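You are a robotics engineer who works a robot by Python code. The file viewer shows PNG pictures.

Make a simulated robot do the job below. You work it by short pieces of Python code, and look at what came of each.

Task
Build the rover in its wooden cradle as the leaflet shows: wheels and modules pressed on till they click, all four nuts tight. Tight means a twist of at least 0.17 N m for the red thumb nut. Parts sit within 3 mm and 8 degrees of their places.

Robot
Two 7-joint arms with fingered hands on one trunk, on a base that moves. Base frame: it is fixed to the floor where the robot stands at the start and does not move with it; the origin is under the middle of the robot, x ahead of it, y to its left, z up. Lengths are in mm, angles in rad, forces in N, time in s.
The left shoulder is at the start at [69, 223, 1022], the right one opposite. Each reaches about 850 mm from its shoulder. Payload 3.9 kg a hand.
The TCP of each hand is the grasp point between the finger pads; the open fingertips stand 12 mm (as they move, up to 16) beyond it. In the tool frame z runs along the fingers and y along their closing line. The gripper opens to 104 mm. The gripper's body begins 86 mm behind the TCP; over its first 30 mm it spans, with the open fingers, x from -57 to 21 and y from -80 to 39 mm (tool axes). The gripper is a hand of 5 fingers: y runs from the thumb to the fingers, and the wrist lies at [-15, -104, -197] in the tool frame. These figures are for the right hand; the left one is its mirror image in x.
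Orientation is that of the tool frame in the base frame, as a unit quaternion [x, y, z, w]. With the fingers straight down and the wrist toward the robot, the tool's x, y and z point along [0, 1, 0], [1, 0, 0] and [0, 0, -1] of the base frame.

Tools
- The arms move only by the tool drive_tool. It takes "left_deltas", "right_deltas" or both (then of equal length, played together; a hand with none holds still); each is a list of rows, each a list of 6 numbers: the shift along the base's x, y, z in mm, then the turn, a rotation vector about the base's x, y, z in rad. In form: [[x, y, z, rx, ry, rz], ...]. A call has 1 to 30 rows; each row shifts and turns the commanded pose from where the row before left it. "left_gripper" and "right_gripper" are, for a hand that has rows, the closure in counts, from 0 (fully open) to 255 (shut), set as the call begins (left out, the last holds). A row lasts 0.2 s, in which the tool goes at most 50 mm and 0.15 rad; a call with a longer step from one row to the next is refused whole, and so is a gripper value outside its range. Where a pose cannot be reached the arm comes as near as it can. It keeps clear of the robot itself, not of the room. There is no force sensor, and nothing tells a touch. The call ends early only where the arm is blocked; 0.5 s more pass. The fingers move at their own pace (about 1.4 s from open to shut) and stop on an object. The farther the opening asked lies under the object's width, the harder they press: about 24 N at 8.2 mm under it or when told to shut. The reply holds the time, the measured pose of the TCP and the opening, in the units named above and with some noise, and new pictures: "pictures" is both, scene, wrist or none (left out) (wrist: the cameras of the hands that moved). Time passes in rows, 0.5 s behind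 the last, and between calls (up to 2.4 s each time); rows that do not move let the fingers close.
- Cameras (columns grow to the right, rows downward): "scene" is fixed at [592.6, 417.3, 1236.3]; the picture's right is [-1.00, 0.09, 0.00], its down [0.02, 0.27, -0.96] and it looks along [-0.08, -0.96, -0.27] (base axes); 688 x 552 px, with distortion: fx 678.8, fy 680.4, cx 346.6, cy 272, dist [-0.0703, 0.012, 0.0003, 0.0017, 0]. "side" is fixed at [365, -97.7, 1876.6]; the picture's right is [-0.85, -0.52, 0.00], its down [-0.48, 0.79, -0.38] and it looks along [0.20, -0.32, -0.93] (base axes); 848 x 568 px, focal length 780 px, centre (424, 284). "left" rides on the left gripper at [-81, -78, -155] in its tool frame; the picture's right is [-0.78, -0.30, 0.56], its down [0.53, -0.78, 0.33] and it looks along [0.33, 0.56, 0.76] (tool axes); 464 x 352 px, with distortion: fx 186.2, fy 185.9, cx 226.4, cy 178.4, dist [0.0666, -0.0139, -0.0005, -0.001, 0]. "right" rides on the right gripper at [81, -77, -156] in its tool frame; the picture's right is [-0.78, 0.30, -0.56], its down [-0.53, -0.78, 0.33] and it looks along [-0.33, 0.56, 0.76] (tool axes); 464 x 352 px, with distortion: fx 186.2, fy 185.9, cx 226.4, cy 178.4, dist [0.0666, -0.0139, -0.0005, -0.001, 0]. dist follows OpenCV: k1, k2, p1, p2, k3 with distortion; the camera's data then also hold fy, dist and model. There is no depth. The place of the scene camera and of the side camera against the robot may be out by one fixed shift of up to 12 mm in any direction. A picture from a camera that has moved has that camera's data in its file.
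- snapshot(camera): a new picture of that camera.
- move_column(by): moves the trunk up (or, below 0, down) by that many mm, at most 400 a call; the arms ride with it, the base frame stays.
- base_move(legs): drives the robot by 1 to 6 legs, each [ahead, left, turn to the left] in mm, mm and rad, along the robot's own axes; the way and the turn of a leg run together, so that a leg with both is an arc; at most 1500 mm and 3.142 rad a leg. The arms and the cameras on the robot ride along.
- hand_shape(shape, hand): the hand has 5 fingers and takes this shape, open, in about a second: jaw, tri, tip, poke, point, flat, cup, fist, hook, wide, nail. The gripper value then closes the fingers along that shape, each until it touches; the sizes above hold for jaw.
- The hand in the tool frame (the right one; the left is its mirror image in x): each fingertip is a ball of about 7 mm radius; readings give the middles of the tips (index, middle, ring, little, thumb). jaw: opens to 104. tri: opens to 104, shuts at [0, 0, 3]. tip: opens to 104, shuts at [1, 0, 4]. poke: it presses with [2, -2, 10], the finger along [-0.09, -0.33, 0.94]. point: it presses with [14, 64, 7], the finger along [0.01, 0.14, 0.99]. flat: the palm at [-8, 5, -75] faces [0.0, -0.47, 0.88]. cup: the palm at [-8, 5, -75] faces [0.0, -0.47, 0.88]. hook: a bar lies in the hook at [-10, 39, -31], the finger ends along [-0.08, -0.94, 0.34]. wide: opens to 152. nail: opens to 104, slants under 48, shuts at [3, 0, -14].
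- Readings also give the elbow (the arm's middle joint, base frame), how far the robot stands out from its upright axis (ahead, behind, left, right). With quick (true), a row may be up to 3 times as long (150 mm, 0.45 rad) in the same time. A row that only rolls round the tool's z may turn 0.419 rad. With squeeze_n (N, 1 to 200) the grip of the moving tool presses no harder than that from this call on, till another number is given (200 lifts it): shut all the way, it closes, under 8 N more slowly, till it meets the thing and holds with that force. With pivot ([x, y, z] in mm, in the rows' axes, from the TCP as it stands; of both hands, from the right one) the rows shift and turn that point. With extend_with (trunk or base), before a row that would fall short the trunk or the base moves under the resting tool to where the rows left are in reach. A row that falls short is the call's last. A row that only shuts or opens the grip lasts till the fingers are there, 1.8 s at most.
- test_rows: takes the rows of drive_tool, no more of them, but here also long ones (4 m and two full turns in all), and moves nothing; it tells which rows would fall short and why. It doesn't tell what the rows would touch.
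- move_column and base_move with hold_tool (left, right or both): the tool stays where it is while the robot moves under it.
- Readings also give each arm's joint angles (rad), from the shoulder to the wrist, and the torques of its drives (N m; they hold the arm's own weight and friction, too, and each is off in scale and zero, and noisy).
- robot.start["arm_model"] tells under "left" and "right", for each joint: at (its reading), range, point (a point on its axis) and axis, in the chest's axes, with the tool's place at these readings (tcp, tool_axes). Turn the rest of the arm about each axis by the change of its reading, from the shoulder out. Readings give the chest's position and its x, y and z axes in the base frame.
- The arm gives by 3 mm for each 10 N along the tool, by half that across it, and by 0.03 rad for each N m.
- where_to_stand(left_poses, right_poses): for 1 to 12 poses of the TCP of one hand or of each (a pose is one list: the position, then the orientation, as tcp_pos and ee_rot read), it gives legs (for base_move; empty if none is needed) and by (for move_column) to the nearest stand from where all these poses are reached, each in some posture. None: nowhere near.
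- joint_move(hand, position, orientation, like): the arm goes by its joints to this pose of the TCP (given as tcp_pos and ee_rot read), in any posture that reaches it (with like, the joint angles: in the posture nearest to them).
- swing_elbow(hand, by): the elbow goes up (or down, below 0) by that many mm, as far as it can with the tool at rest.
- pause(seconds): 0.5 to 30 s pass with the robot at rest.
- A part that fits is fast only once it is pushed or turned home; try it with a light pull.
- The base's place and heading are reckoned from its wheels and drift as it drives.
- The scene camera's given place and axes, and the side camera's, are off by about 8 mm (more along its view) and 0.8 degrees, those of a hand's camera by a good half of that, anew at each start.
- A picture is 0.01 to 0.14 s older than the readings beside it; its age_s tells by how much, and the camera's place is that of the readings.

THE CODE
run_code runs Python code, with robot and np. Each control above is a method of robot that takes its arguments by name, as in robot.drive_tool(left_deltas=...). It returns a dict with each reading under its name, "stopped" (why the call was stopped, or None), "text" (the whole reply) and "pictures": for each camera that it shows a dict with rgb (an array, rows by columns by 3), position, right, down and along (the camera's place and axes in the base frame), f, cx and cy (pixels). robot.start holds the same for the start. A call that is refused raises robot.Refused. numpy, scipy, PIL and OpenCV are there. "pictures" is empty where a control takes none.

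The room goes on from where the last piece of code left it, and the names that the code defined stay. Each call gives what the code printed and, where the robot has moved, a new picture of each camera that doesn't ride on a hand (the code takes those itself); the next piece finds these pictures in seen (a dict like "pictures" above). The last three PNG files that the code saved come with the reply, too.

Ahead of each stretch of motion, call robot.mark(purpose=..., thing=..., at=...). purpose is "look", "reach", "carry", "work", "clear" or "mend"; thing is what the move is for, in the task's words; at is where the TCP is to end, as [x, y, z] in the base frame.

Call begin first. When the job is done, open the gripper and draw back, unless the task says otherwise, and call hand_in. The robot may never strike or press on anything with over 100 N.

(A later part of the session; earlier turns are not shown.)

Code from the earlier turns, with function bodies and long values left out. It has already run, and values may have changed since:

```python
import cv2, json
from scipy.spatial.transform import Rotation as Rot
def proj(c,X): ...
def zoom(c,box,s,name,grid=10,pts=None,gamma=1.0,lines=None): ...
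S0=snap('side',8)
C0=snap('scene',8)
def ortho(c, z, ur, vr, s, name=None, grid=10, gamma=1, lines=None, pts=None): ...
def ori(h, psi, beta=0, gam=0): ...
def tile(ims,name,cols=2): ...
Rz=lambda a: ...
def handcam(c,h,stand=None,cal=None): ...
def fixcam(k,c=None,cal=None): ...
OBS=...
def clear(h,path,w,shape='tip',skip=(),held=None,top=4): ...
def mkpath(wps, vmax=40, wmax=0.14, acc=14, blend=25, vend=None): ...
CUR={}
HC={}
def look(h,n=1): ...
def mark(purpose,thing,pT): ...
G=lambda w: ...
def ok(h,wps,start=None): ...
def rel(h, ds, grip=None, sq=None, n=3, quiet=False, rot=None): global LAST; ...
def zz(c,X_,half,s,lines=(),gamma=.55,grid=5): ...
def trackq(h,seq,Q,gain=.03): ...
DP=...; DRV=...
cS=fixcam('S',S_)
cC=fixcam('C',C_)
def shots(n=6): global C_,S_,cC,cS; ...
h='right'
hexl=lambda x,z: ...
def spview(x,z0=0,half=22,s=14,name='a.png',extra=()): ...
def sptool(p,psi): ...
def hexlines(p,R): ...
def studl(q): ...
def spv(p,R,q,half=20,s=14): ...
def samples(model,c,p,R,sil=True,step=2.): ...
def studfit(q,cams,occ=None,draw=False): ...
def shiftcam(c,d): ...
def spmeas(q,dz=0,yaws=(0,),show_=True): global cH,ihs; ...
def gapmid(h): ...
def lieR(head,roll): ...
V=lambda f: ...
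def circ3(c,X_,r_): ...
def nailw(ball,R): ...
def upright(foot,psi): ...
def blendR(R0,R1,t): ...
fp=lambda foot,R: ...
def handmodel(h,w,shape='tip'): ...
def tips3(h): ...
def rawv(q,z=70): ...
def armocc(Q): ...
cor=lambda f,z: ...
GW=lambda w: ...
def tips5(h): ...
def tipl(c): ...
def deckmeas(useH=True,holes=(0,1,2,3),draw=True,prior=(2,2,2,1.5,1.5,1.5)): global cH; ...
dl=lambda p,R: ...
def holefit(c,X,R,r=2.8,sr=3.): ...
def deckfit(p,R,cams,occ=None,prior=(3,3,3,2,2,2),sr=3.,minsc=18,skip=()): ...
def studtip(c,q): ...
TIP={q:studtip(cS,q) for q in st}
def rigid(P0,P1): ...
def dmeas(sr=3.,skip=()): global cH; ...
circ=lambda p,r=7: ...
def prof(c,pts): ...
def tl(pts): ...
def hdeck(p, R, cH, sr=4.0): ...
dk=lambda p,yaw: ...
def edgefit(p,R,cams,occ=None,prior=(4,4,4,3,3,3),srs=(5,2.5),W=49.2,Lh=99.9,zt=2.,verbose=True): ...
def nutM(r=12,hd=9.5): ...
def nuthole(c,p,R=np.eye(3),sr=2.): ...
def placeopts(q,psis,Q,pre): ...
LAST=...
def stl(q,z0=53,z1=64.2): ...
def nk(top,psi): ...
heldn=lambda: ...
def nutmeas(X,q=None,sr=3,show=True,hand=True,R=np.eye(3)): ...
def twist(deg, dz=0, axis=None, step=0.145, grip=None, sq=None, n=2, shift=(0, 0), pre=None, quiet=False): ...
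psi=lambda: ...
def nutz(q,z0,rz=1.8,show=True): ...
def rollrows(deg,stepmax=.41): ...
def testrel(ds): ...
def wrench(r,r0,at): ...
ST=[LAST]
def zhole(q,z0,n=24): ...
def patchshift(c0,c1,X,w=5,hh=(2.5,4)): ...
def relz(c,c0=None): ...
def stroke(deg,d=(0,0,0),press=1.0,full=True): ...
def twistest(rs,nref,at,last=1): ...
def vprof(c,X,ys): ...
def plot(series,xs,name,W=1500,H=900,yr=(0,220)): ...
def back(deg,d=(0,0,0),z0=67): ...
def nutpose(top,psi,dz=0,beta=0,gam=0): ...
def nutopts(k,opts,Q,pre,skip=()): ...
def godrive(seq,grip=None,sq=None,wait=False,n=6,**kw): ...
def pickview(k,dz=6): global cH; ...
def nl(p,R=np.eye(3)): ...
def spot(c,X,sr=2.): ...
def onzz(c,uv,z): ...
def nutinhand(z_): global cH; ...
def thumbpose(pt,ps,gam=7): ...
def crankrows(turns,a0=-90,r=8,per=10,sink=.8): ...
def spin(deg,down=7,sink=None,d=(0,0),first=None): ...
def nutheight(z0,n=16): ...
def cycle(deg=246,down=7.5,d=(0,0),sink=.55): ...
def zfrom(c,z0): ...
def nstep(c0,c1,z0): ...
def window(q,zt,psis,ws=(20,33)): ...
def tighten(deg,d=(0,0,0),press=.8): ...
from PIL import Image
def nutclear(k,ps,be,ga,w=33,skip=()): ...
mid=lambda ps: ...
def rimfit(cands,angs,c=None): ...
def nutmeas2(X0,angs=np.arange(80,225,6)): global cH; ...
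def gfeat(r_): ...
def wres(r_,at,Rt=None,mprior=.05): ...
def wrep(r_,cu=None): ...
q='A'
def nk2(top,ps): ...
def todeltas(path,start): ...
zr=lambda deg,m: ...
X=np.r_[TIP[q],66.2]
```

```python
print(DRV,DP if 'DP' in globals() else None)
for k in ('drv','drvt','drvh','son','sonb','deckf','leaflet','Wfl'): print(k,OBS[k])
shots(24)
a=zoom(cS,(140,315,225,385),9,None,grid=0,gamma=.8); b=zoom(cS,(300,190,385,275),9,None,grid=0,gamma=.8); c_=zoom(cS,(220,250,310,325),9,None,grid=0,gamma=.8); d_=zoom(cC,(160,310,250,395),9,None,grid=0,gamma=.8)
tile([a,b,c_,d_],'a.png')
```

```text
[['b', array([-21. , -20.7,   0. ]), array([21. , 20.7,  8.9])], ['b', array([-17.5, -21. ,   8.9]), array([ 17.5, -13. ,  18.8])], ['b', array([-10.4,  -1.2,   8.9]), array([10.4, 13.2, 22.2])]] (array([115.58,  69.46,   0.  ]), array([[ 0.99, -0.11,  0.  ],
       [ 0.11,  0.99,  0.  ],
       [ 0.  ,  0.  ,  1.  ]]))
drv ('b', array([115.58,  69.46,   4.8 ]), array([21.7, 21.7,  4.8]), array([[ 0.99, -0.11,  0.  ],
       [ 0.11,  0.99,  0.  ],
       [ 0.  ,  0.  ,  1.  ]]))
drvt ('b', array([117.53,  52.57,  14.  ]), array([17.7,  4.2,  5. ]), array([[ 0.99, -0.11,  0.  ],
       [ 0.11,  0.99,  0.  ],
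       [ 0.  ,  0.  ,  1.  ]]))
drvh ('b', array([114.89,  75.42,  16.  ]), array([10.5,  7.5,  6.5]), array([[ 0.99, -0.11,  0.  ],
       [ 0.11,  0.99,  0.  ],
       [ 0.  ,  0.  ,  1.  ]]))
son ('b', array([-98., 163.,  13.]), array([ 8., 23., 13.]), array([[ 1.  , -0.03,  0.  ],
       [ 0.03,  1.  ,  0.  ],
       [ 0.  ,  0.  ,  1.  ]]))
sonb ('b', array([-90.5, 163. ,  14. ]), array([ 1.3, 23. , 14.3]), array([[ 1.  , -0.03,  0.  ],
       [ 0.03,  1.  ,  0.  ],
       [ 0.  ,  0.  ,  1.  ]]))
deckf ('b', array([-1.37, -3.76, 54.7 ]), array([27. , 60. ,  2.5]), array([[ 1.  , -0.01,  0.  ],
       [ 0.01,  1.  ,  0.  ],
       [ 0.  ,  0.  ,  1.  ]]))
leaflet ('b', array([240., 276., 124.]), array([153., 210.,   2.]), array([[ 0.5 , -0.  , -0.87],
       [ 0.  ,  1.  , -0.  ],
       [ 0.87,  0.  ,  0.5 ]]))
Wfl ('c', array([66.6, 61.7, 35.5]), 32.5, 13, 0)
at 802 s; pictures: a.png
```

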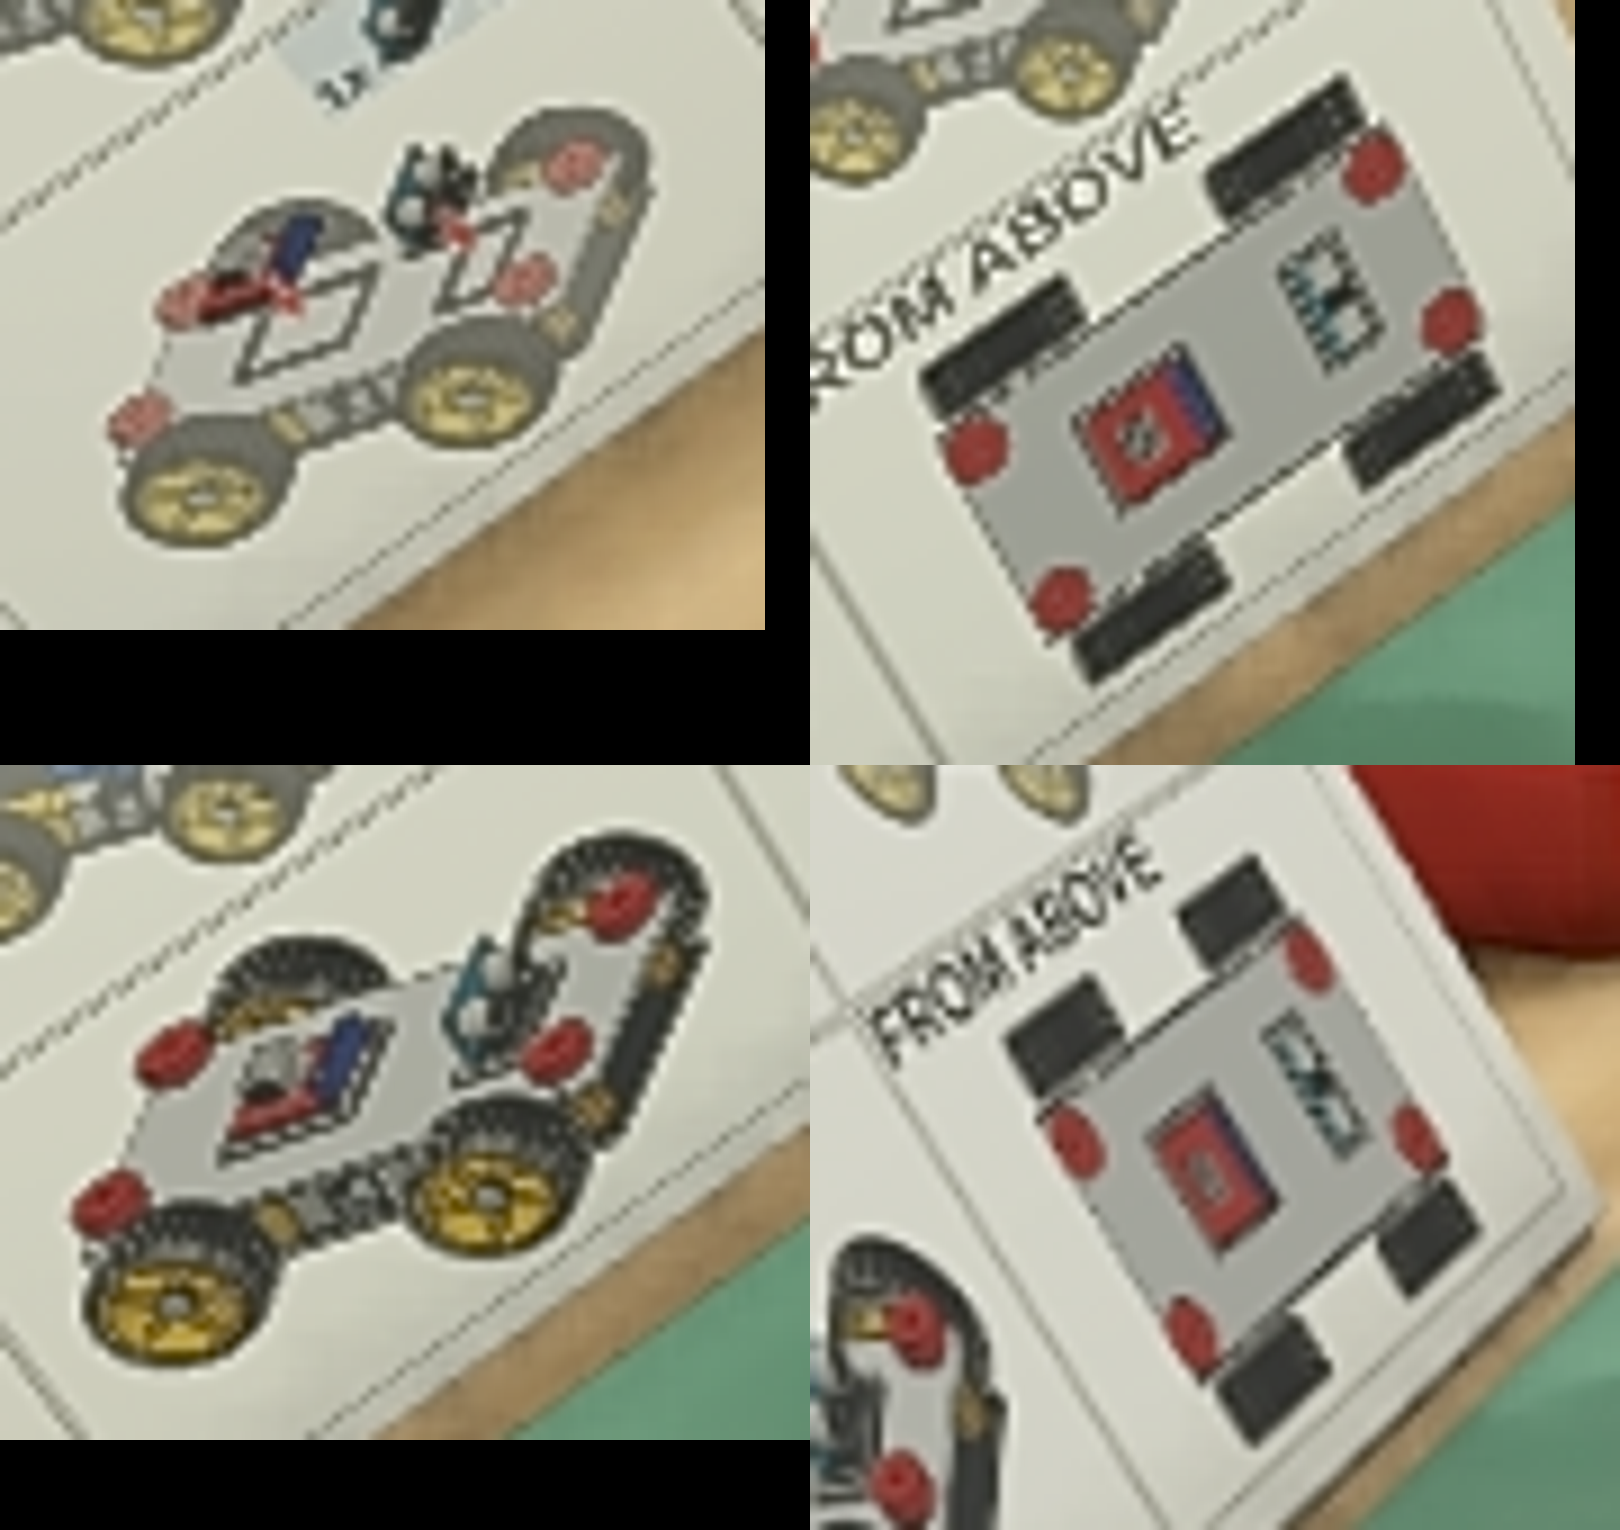

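```python
def mlines(M,P):
    L=[]
    for m in M:
        if m[0]=='b':
            lo,hi=m[1],m[2]; c=lambda i,j,k:P[0]+P[1]@np.array([(lo,hi)[i][0],(lo,hi)[j][1],(lo,hi)[k][2]])
            for k in (0,1): L.append(np.array([c(0,0,k),c(1,0,k),c(1,1,k),c(0,1,k),c(0,0,k)]))
            for i in (0,1):
                for j in (0,1): L.append(np.array([c(i,j,0),c(i,j,1)]))
    return L
look(h,12); cH=handcam(HC[h],h); s0=fixcam('S',S0); c0_=fixcam('C',C0); X=DP[0]+[0,0,10]; L=mlines(DRV,DP)
tile([zz(s0,X,26,15,gamma=.7,grid=0),zz(cC,X,26,15,gamma=.6,grid=0),zz(s0,X,26,15,lines=L,gamma=.7,grid=0),zz(cC,X,26,15,lines=L,gamma=.6,grid=0)],'a.png')
Image.fromarray(cH['rgb']).resize((464*3,352*3),Image.BICUBIC).save('b.png')
```

```text
at 802 s; pictures: a.png, b.png
```

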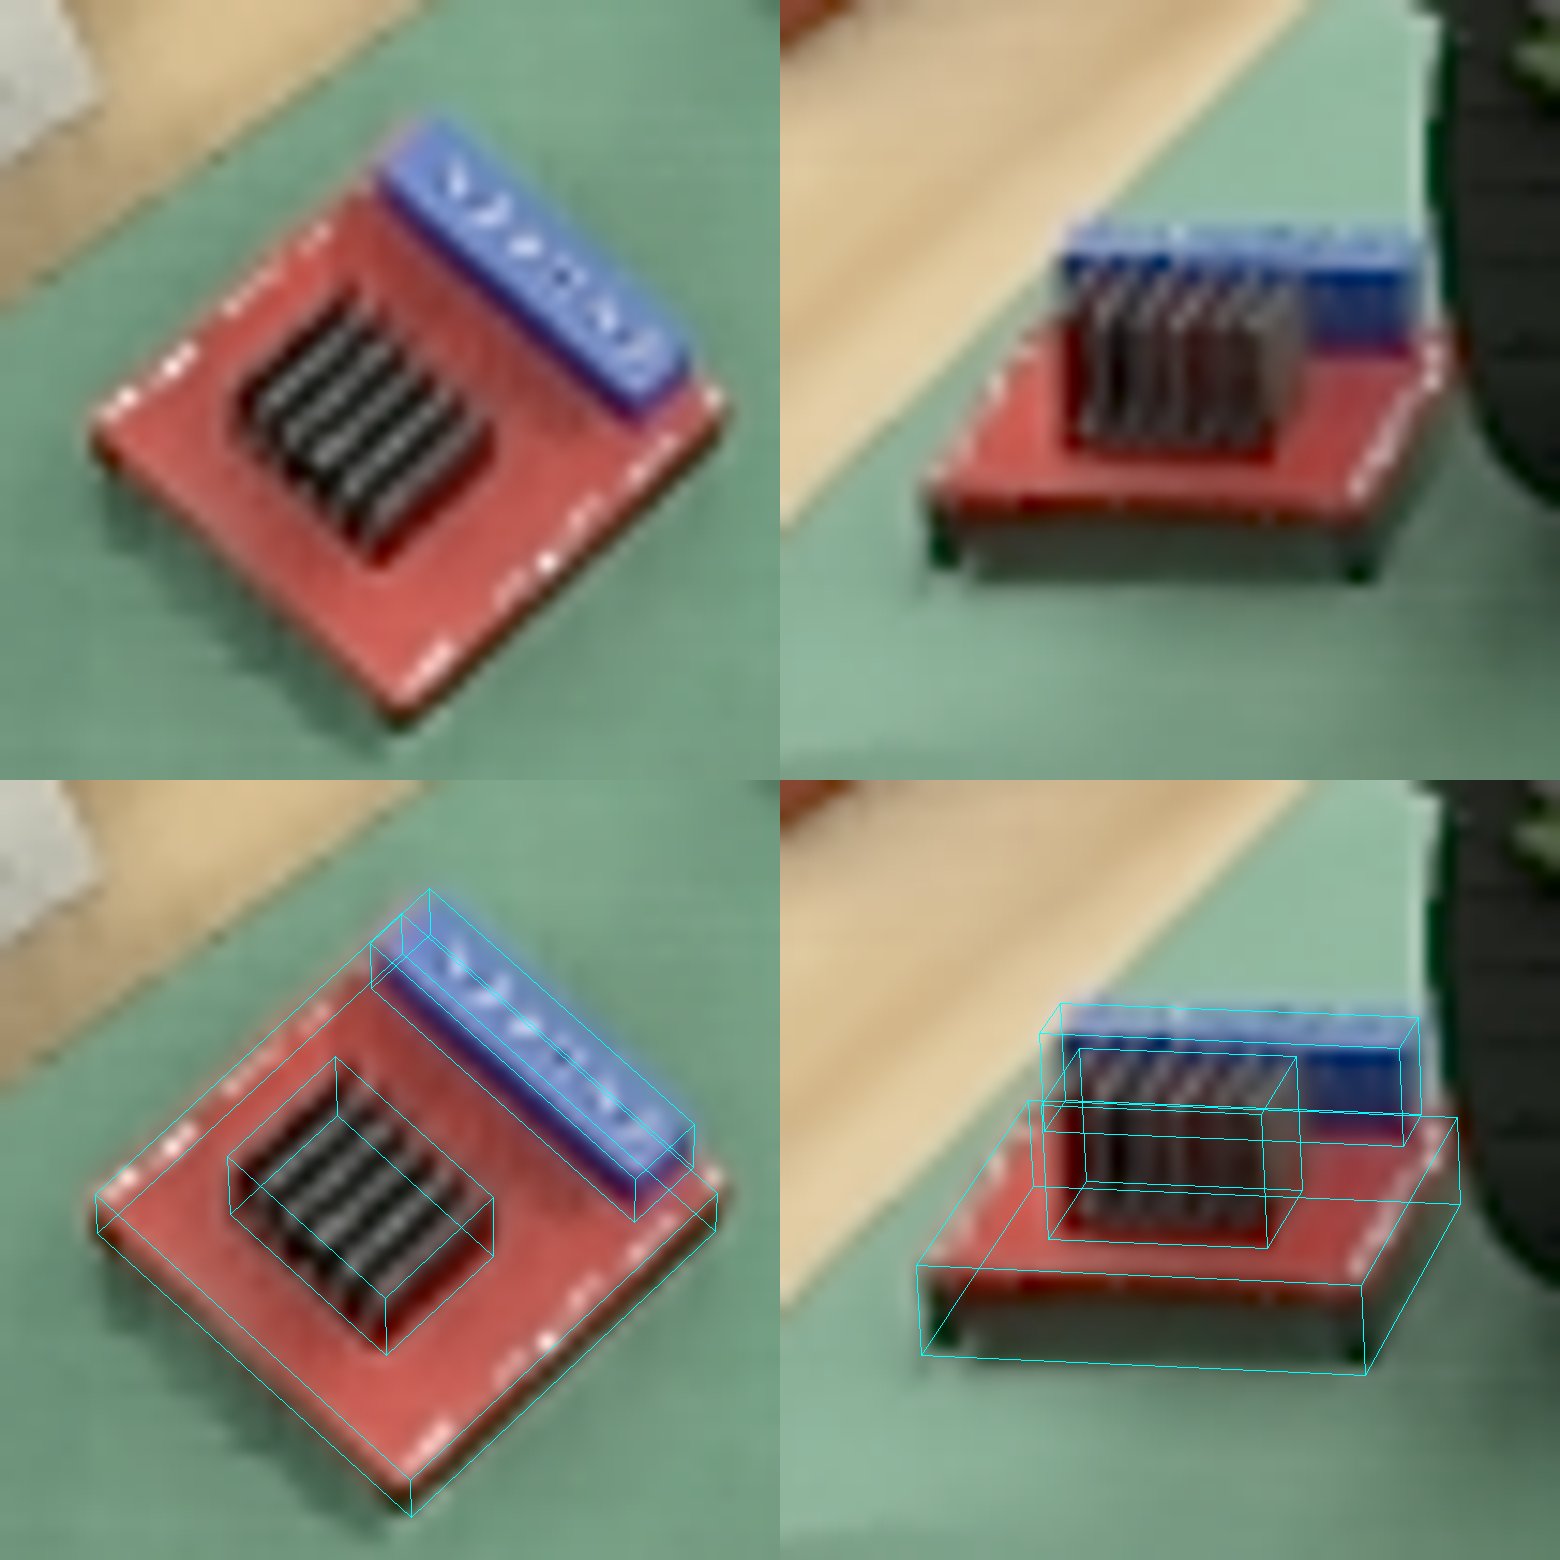

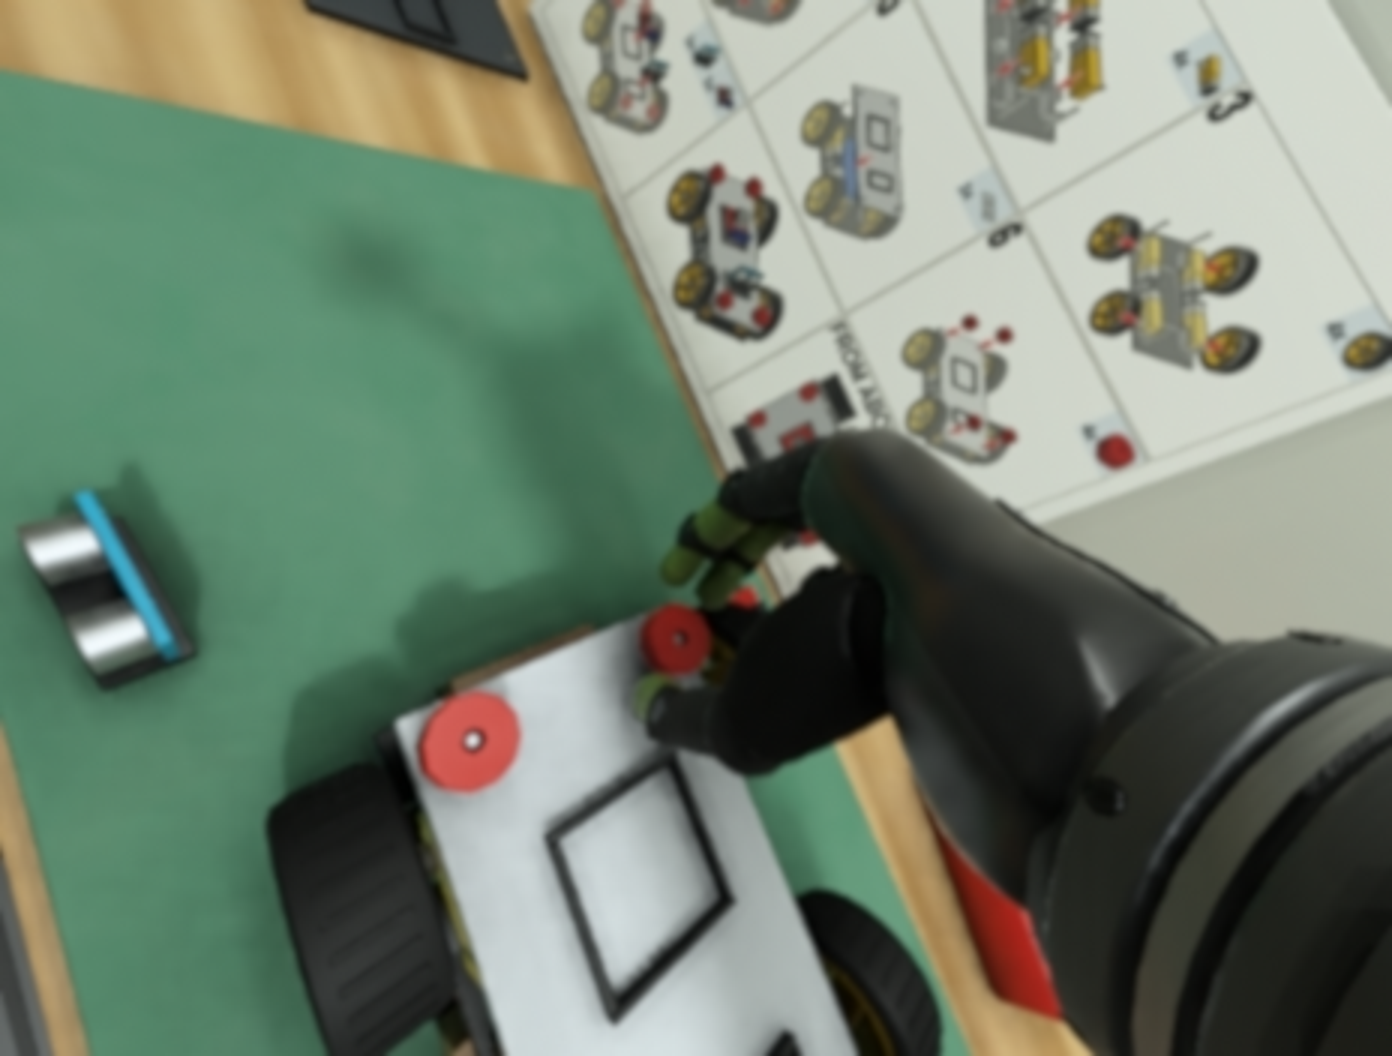

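```python
DRV=[['b',np.array([-21.,-21,6.6]),np.array([21.,21,8.9])],['b',np.array([-17.3,-21.,8.9]),np.array([17.3,-13.,18.8])],['b',np.array([-9.8,-1.,8.9]),np.array([9.8,12.8,21.8])]]
DP=(np.array([115.1,69.5,0]),Rz(np.radians(6.5)))
def dpose(P,dz=0,be=0,ga=4):
    R=P[1]@ori(h,90,be,ga); return P[0]+P[1]@[0,-4.1,16.4]+[0,0,dz]-R@[0,0,3.7],R
Q=np.array(LAST['right_joint angles']); p0=CUR[h]
for be,ga in ((0,4),(0,0),(-6,4),(6,4),(0,8)):
    seq=[p0,(p0[0]+[0,0,30],p0[1]),dpose(DP,75,be,ga),dpose(DP,0,be,ga)]
    Qs,mg=trackq(h,seq,Q); print(be,ga,mg.min(0).round(2),Qs[-1].round(2),clear(h,[dpose(DP,z,be,ga) for z in (0,10,20,40,60)],46,'tri',skip=('mat','table'),top=5))
    print(ok(h,mkpath(seq)))
```

```text
0 4 [1.23 0.57 0.94 0.78 1.02 0.68 2.01] [ 1.41  0.16 -1.24  0.98  1.79 -1.24 -0.99] [(2.6, 'drv', 'tip', 0), (5.2, 'drvt', 'tip', 0), (5.4, 'drvh', 'tip', 0), (16.5, 'Wfl', 'fin', 0), (37.9, 'leaflet', 'curl', 0)]
True
0 0 [1.23 0.54 0.94 0.78 1.04 0.66 2.04] [ 1.44  0.14 -1.28  0.96  1.77 -1.26 -0.96] [(0.8, 'drv', 'tip', 0), (5.2, 'drvt', 'tip', 0), (5.5, 'drvh', 'tip', 0), (16.6, 'Wfl', 'fin', 0), (37.9, 'leaflet', 'curl', 0)]
True
-6 4 [1.23 0.49 0.94 0.77 0.97 0.59 1.97] [ 1.43  0.09 -1.23  0.81  1.86 -1.33 -1.03] [(1.7, 'drv', 'tip', 0), (5.2, 'drvt', 'tip', 0), (5.4, 'drvh', 'tip', 0), (18.2, 'Wfl', 'tip', 2), (30.7, 'leaflet', 'curl', 0)]
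True
6 4 [1.23 0.63 0.94 0.78 1.08 0.78 2.04] [ 1.39  0.22 -1.25  1.12  1.73 -1.14 -0.96] [(2.7, 'drv', 'tip', 0), (5.2, 'drvt', 'tip', 0), (5.4, 'drvh', 'tip', 0), (12.9, 'Wfl', 'fin', 0), (36.7, 'Mfls', 'fin', 0)]
True
0 8 [1.23 0.59 0.94 0.78 1.   0.71 1.97] [ 1.37  0.18 -1.2   0.99  1.82 -1.22 -1.03] [(4.4, 'drv', 'tip', 0), (5.1, 'drvh', 'tip', 0), (5.1, 'drvt', 'tip', 0), (16.5, 'Wfl', 'fin', 0), (37.5, 'leaflet', 'curl', 0)]
True
at 802 s; pictures: scene, side
```

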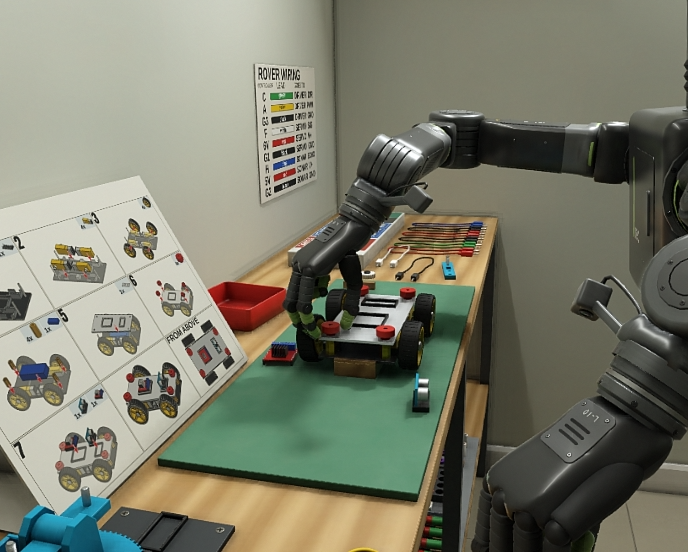

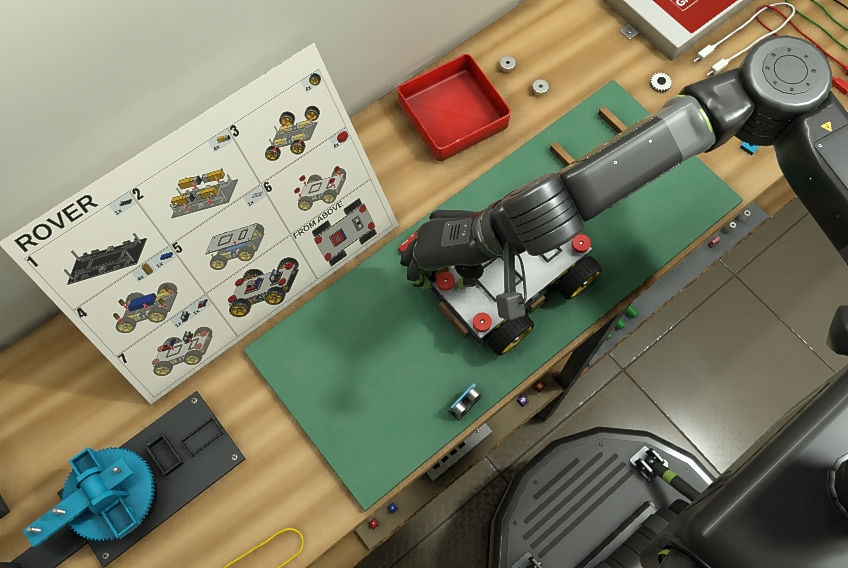

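```python
seq=[p0,(p0[0]+[0,0,30],p0[1]),dpose(DP,72),dpose(DP,13)]
path=mkpath(seq,vmax=32,acc=12); cl=clear(h,path,46,'tri',skip=('mat','table'),top=5); print(len(path),cl)
if cl[0][0]>2.5:
    mark('reach','driver module',dpose(DP)[0])
    r=godrive(seq,grip=G(46),vmax=32,acc=12)
    shots(12); look(h,8); cH=handcam(HC[h],h); X=DP[0]+[0,0,16]; L=mlines(DRV,DP)
    tile([zz(cS,X,30,13,lines=tipl(cS)+L,gamma=.7,grid=0),zz(cC,X,30,13,lines=tipl(cC)+L,gamma=.6,grid=0),zz(cH,X,48,8,lines=tipl(cH)+L,gamma=.7,grid=0),zz(cH,X,48,8,gamma=.7,grid=0)],'a.png')
```

```text
13 [(8.2, 'drvh', 'tip', 12), (8.4, 'drvt', 'tip', 12), (10.9, 'nA', 'tip', 0), (15.0, 'drv', 'tip', 12), (15.3, 'deck', 'tip', 0)]
right t 806.1 at [117.4  66.6  33. ] err [ 1.77  1.43 -0.05] [-0.34 -0.17 -0.47] w 45.0 idx [ 8.7 29.6  3.8] th [ -0.2 -31.4   3.8] q [ 1.48  0.18 -1.35  0.99  1.89 -1.19 -0.98]
at 806 s; pictures: scene, side, a.png
```

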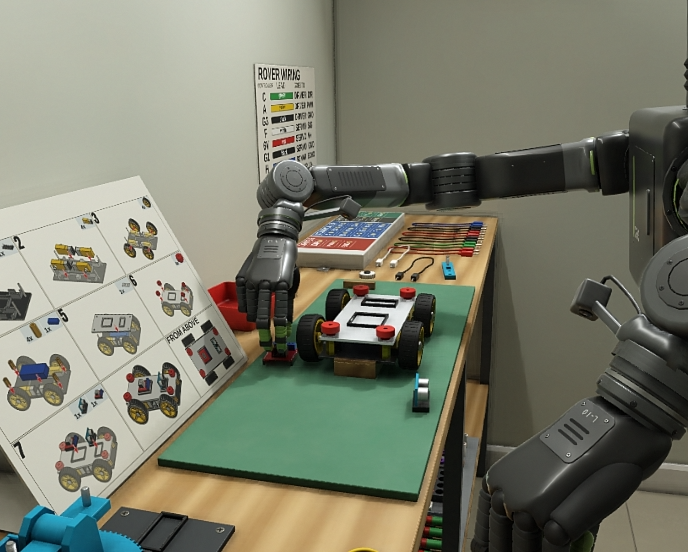

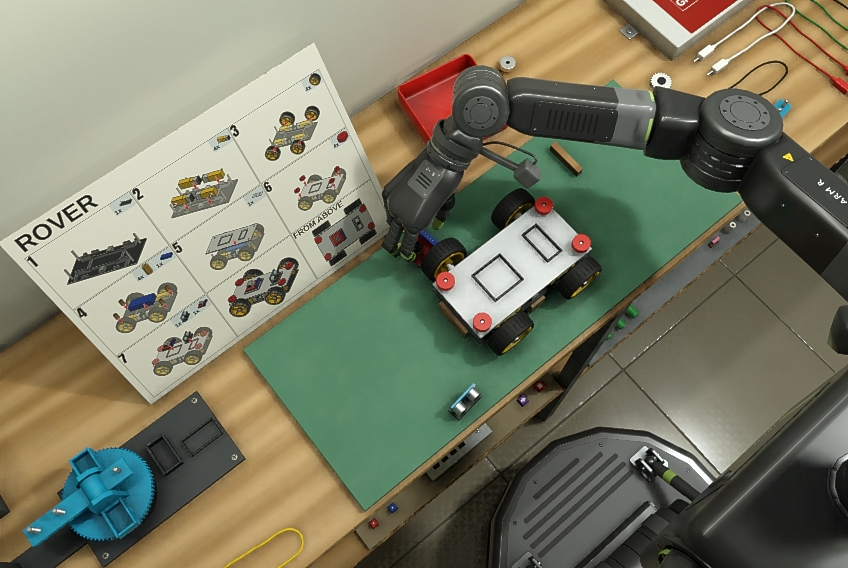

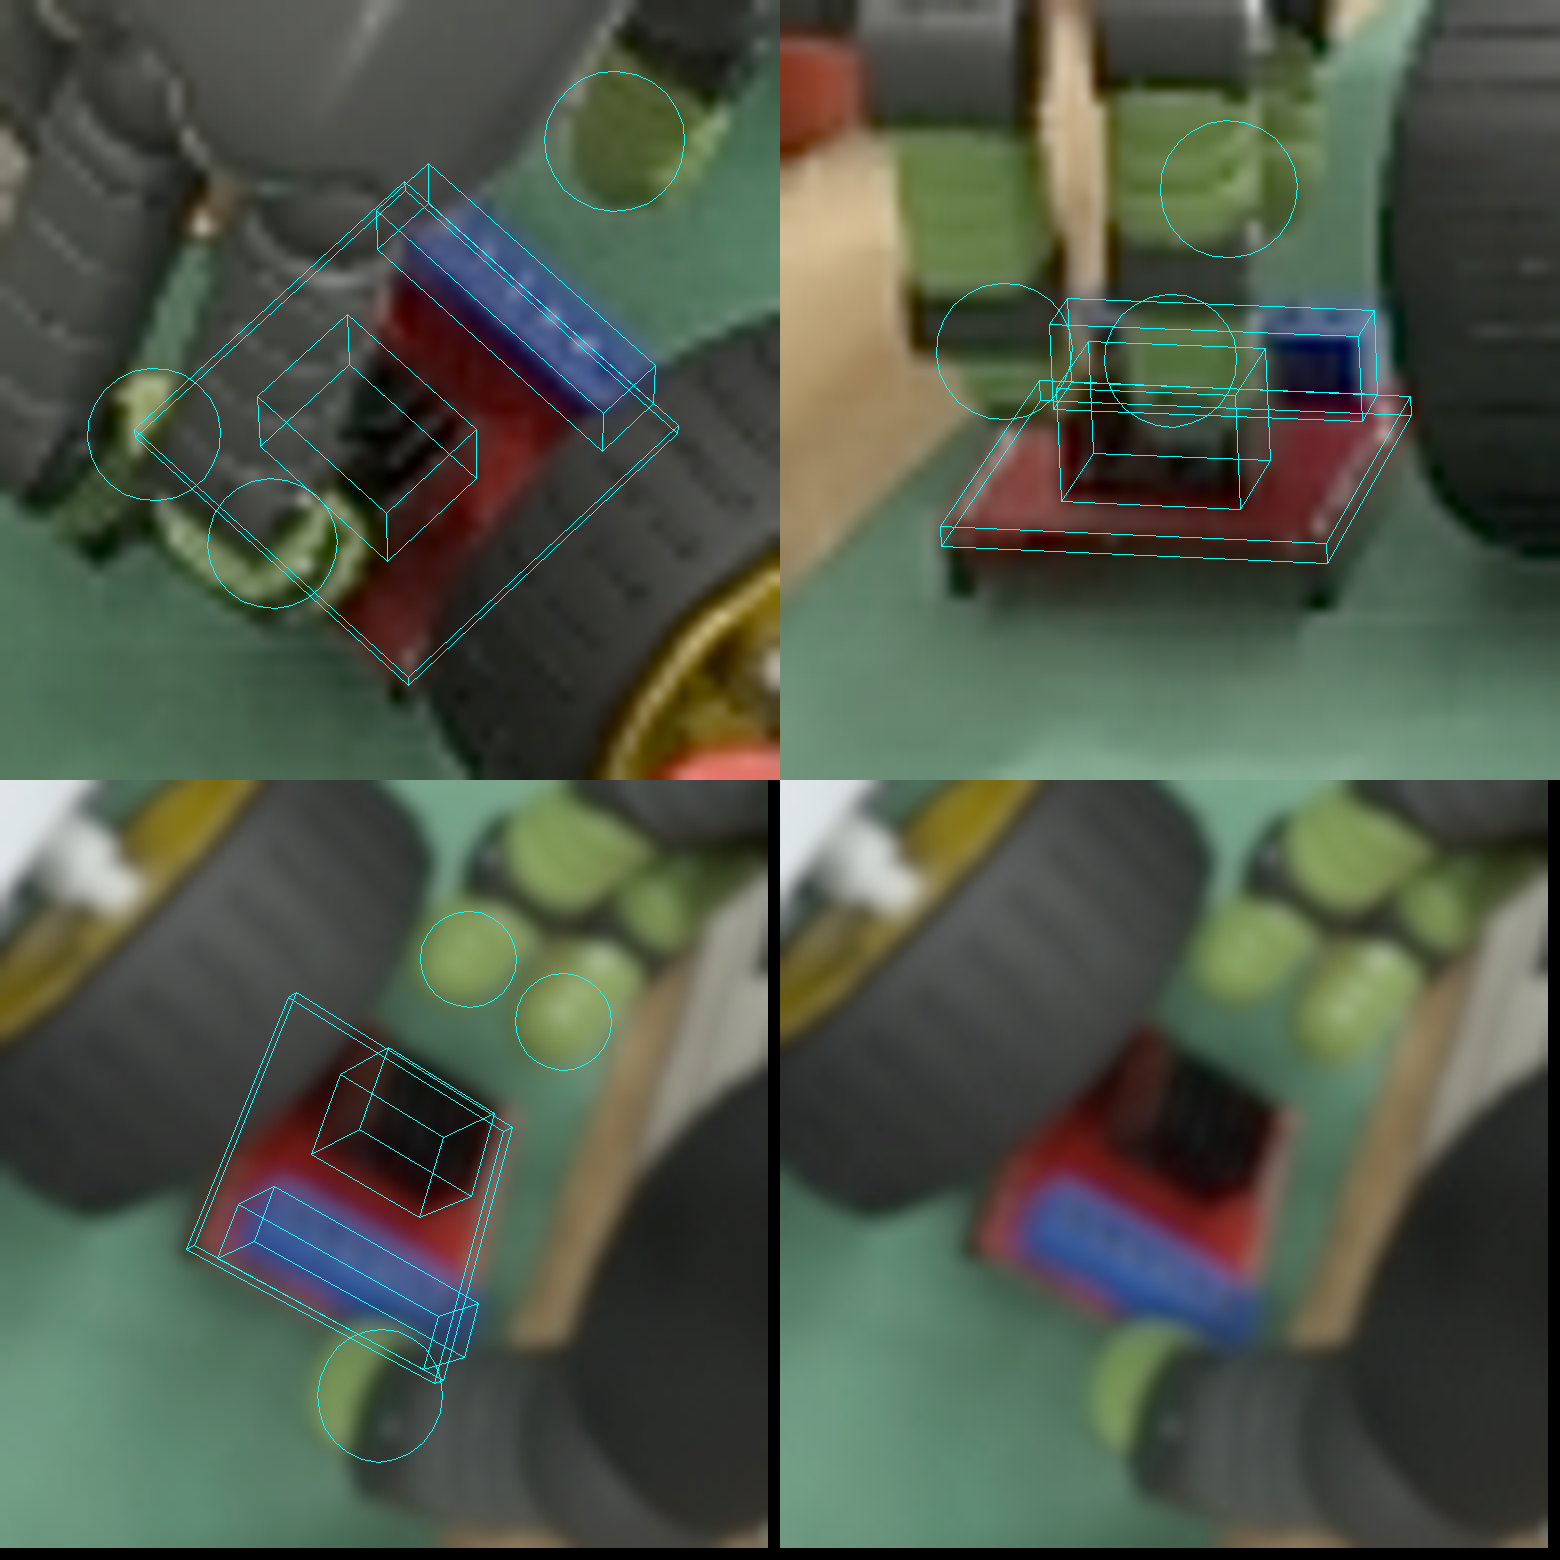

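```python
shots(32); cSf,cCf=cS,cC
ortho(cS,56.3,(-55,55),(-105,105),7,'a.png',grid=10,gamma=1)
tile([zoom(cC,(335,288,415,345),18,None,grid=0,gamma=.8)],'b.png',cols=1)
```

```text
at 806 s; pictures: a.png, b.png
```

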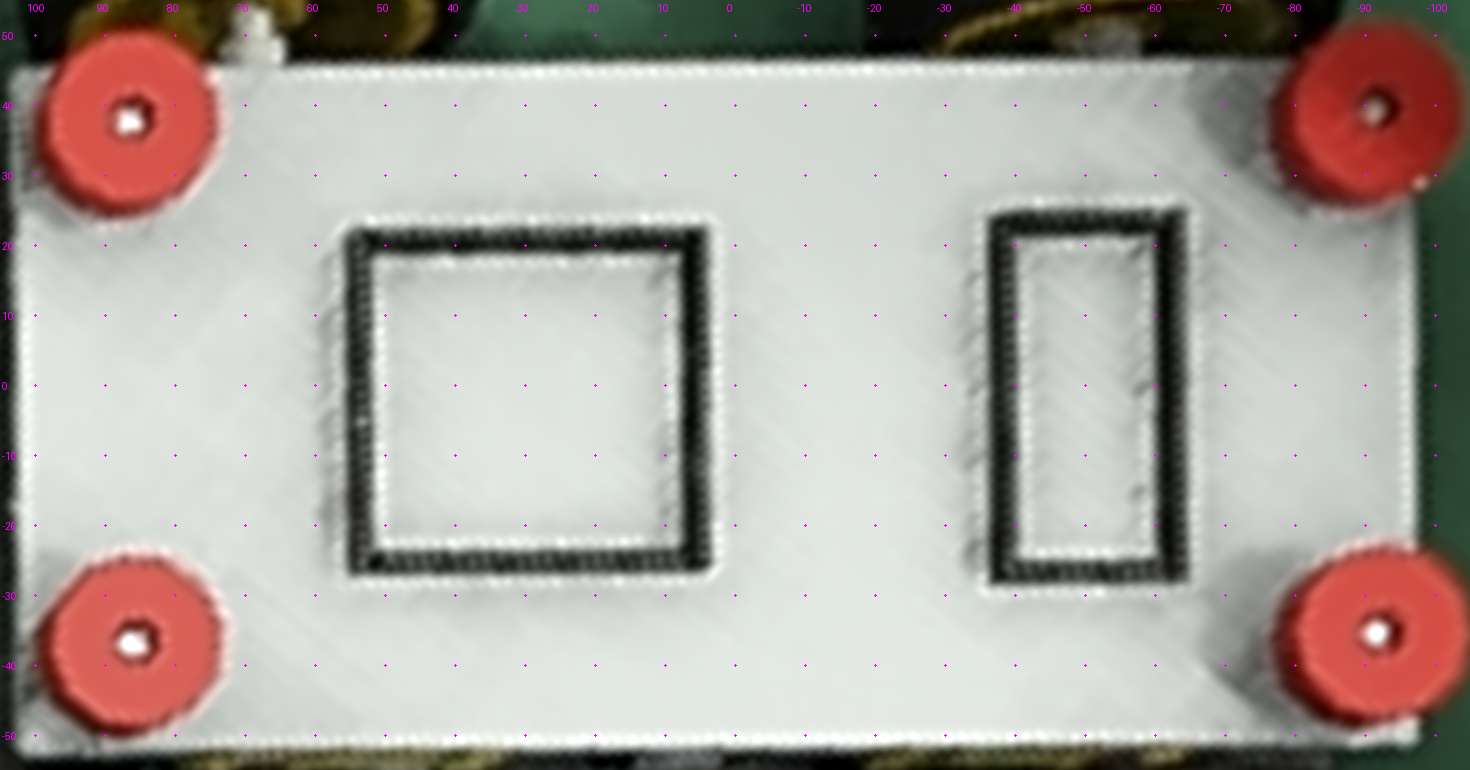

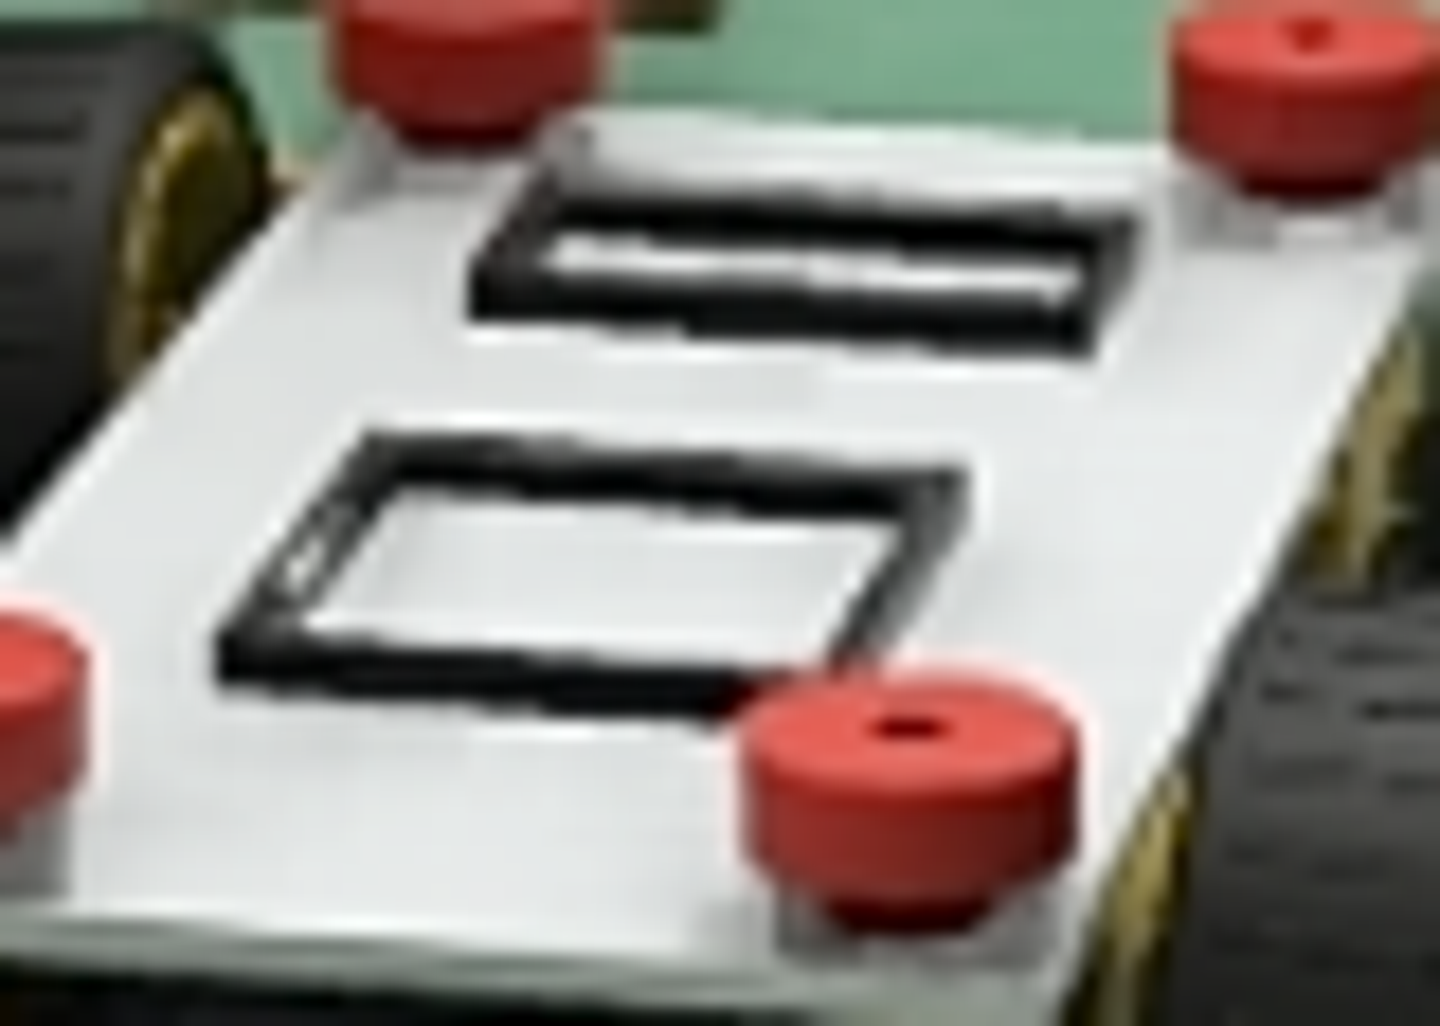

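```python
from scipy.optimize import least_squares
def corners(lo,hi): return np.array([[(lo,hi)[i][0],(lo,hi)[j][1],(lo,hi)[k][2]] for i in (0,1) for j in (0,1) for k in (0,1)],float)
def frameM(a,b,t,H):
    return [['b',np.array([-a/2-t,s*b/2-(t if s<0 else 0),0]),np.array([a/2+t,s*b/2+(t if s>0 else 0),H])] for s in (-1,1)]+[['b',np.array([s*a/2-(t if s<0 else 0),-b/2,0]),np.array([s*a/2+(t if s>0 else 0),b/2,H])] for s in (-1,1)]
def rmask(c,hulls,bx,ss=8,blur=.55):
    m=np.zeros(((bx[3]-bx[1])*ss,(bx[2]-bx[0])*ss),np.uint8)
    for P in hulls:
        uv=(proj(c,P)+.5-bx[:2])*ss-.5; hl=cv2.convexHull((uv*16).astype(np.int32)); cv2.fillConvexPoly(m,hl,255,cv2.LINE_8,4)
    m=cv2.resize(m.astype(np.float32)/255,None,fx=1/ss,fy=1/ss,interpolation=cv2.INTER_AREA); return cv2.GaussianBlur(m,(0,0),blur) if blur else m
def Mh(M,P): return [P[0]+corners(m[1],m[2])@P[1].T for m in M]
def framefit(x0,cams,free,z0=52.3,occ=None,show=None):
    # x: u,v,yaw,a,b,t,H
    x0=np.array(x0,float); mk=lambda x:Mh(frameM(*x[3:7]),(np.array([x[0],x[1],z0]),Rz(np.radians(x[2]))))
    D=[]
    for c in cams:
        uv=proj(c,np.vstack(mk(x0))); bx=np.r_[np.floor(uv.min(0))-5,np.ceil(uv.max(0))+5].astype(int); im=c['rgb'][bx[1]:bx[3],bx[0]:bx[2]].astype(float); red=cv2.dilate(((im[...,0]-im[...,1])>25).astype(np.uint8),np.ones((5,5)))>0
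        w=(cv2.dilate((rmask(c,mk(x0),bx)>.3).astype(np.uint8),np.ones((5,5)))>0)&~red
        if occ is not None: w&=occ(c,bx)
        D.append((c,bx,im.mean(2),w))
    def res(d):
        x=x0.copy(); x[free]+=d; o=[]
        for c,bx,im,w in D:
            m=rmask(c,mk(x),bx,blur=.35)[w]; A_=np.c_[m,np.ones(len(m))]; o.append(im[w]-A_@np.linalg.lstsq(A_,im[w],rcond=None)[0])
        return np.concatenate(o)
    def jac(d): return np.array([(res(d+e*.2)-res(d-e*.2))/.4 for e in np.eye(len(d))]).T
    s=least_squares(res,np.zeros(len(free)),jac=jac,loss='soft_l1',f_scale=20,max_nfev=25); x=x0.copy(); x[free]+=s.x; return x,round(float(np.sqrt((s.fun**2).mean())),1)
FD,e1=framefit([-1.8,29,0,44,44,2.5,4],(cSf,cCf),list(range(7))); FS,e2=framefit([-1,-51,0,47,21,2.5,4],(cSf,cCf),list(range(7)))
print(FD.round(2),e1,FS.round(2),e2)
for c in (cSf,cCf): print(framefit(FD,(c,),[0,1,2])[0][:3].round(2),framefit(FS,(c,),[0,1,2])[0][:3].round(2))
dk,_=edgefit(np.array([-.5,0,50.3]),np.eye(3),(cSf,cCf)); print(np.degrees(Rot.from_matrix(dk[1]).as_rotvec()))
FP=lambda F:(np.array([F[0],F[1],52.3]),Rz(np.radians(F[2])))
LF=mlines(frameM(*FD[3:7]),FP(FD))+mlines(frameM(*FS[3:7]),FP(FS))
tile([zz(cSf,np.array([0,-5,54.]),52,14,lines=LF,gamma=.8,grid=0)],'a.png',cols=1); tile([zz(cCf,np.array([0,-5,54.]),36,20,lines=LF,gamma=.8,grid=0)],'b.png',cols=1)
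```

```text
[-1.92 29.2   0.34 43.51 45.69  2.37  4.22] 18.6 [ -1.35 -50.92   0.39  47.72  21.85   2.18   4.43] 19.2
[-1.92 29.2   0.34] [ -1.35 -50.92   0.39]
[-1.76 29.15  0.12] [ -1.07 -51.07   0.67]
edge [-1.81  1.39 50.09] d [-1.31  1.39 -0.21 -0.25  0.14  0.27] n [93, 84] inl 169
[-0.25  0.14  0.27]
at 806 s; pictures: a.png, b.png
```

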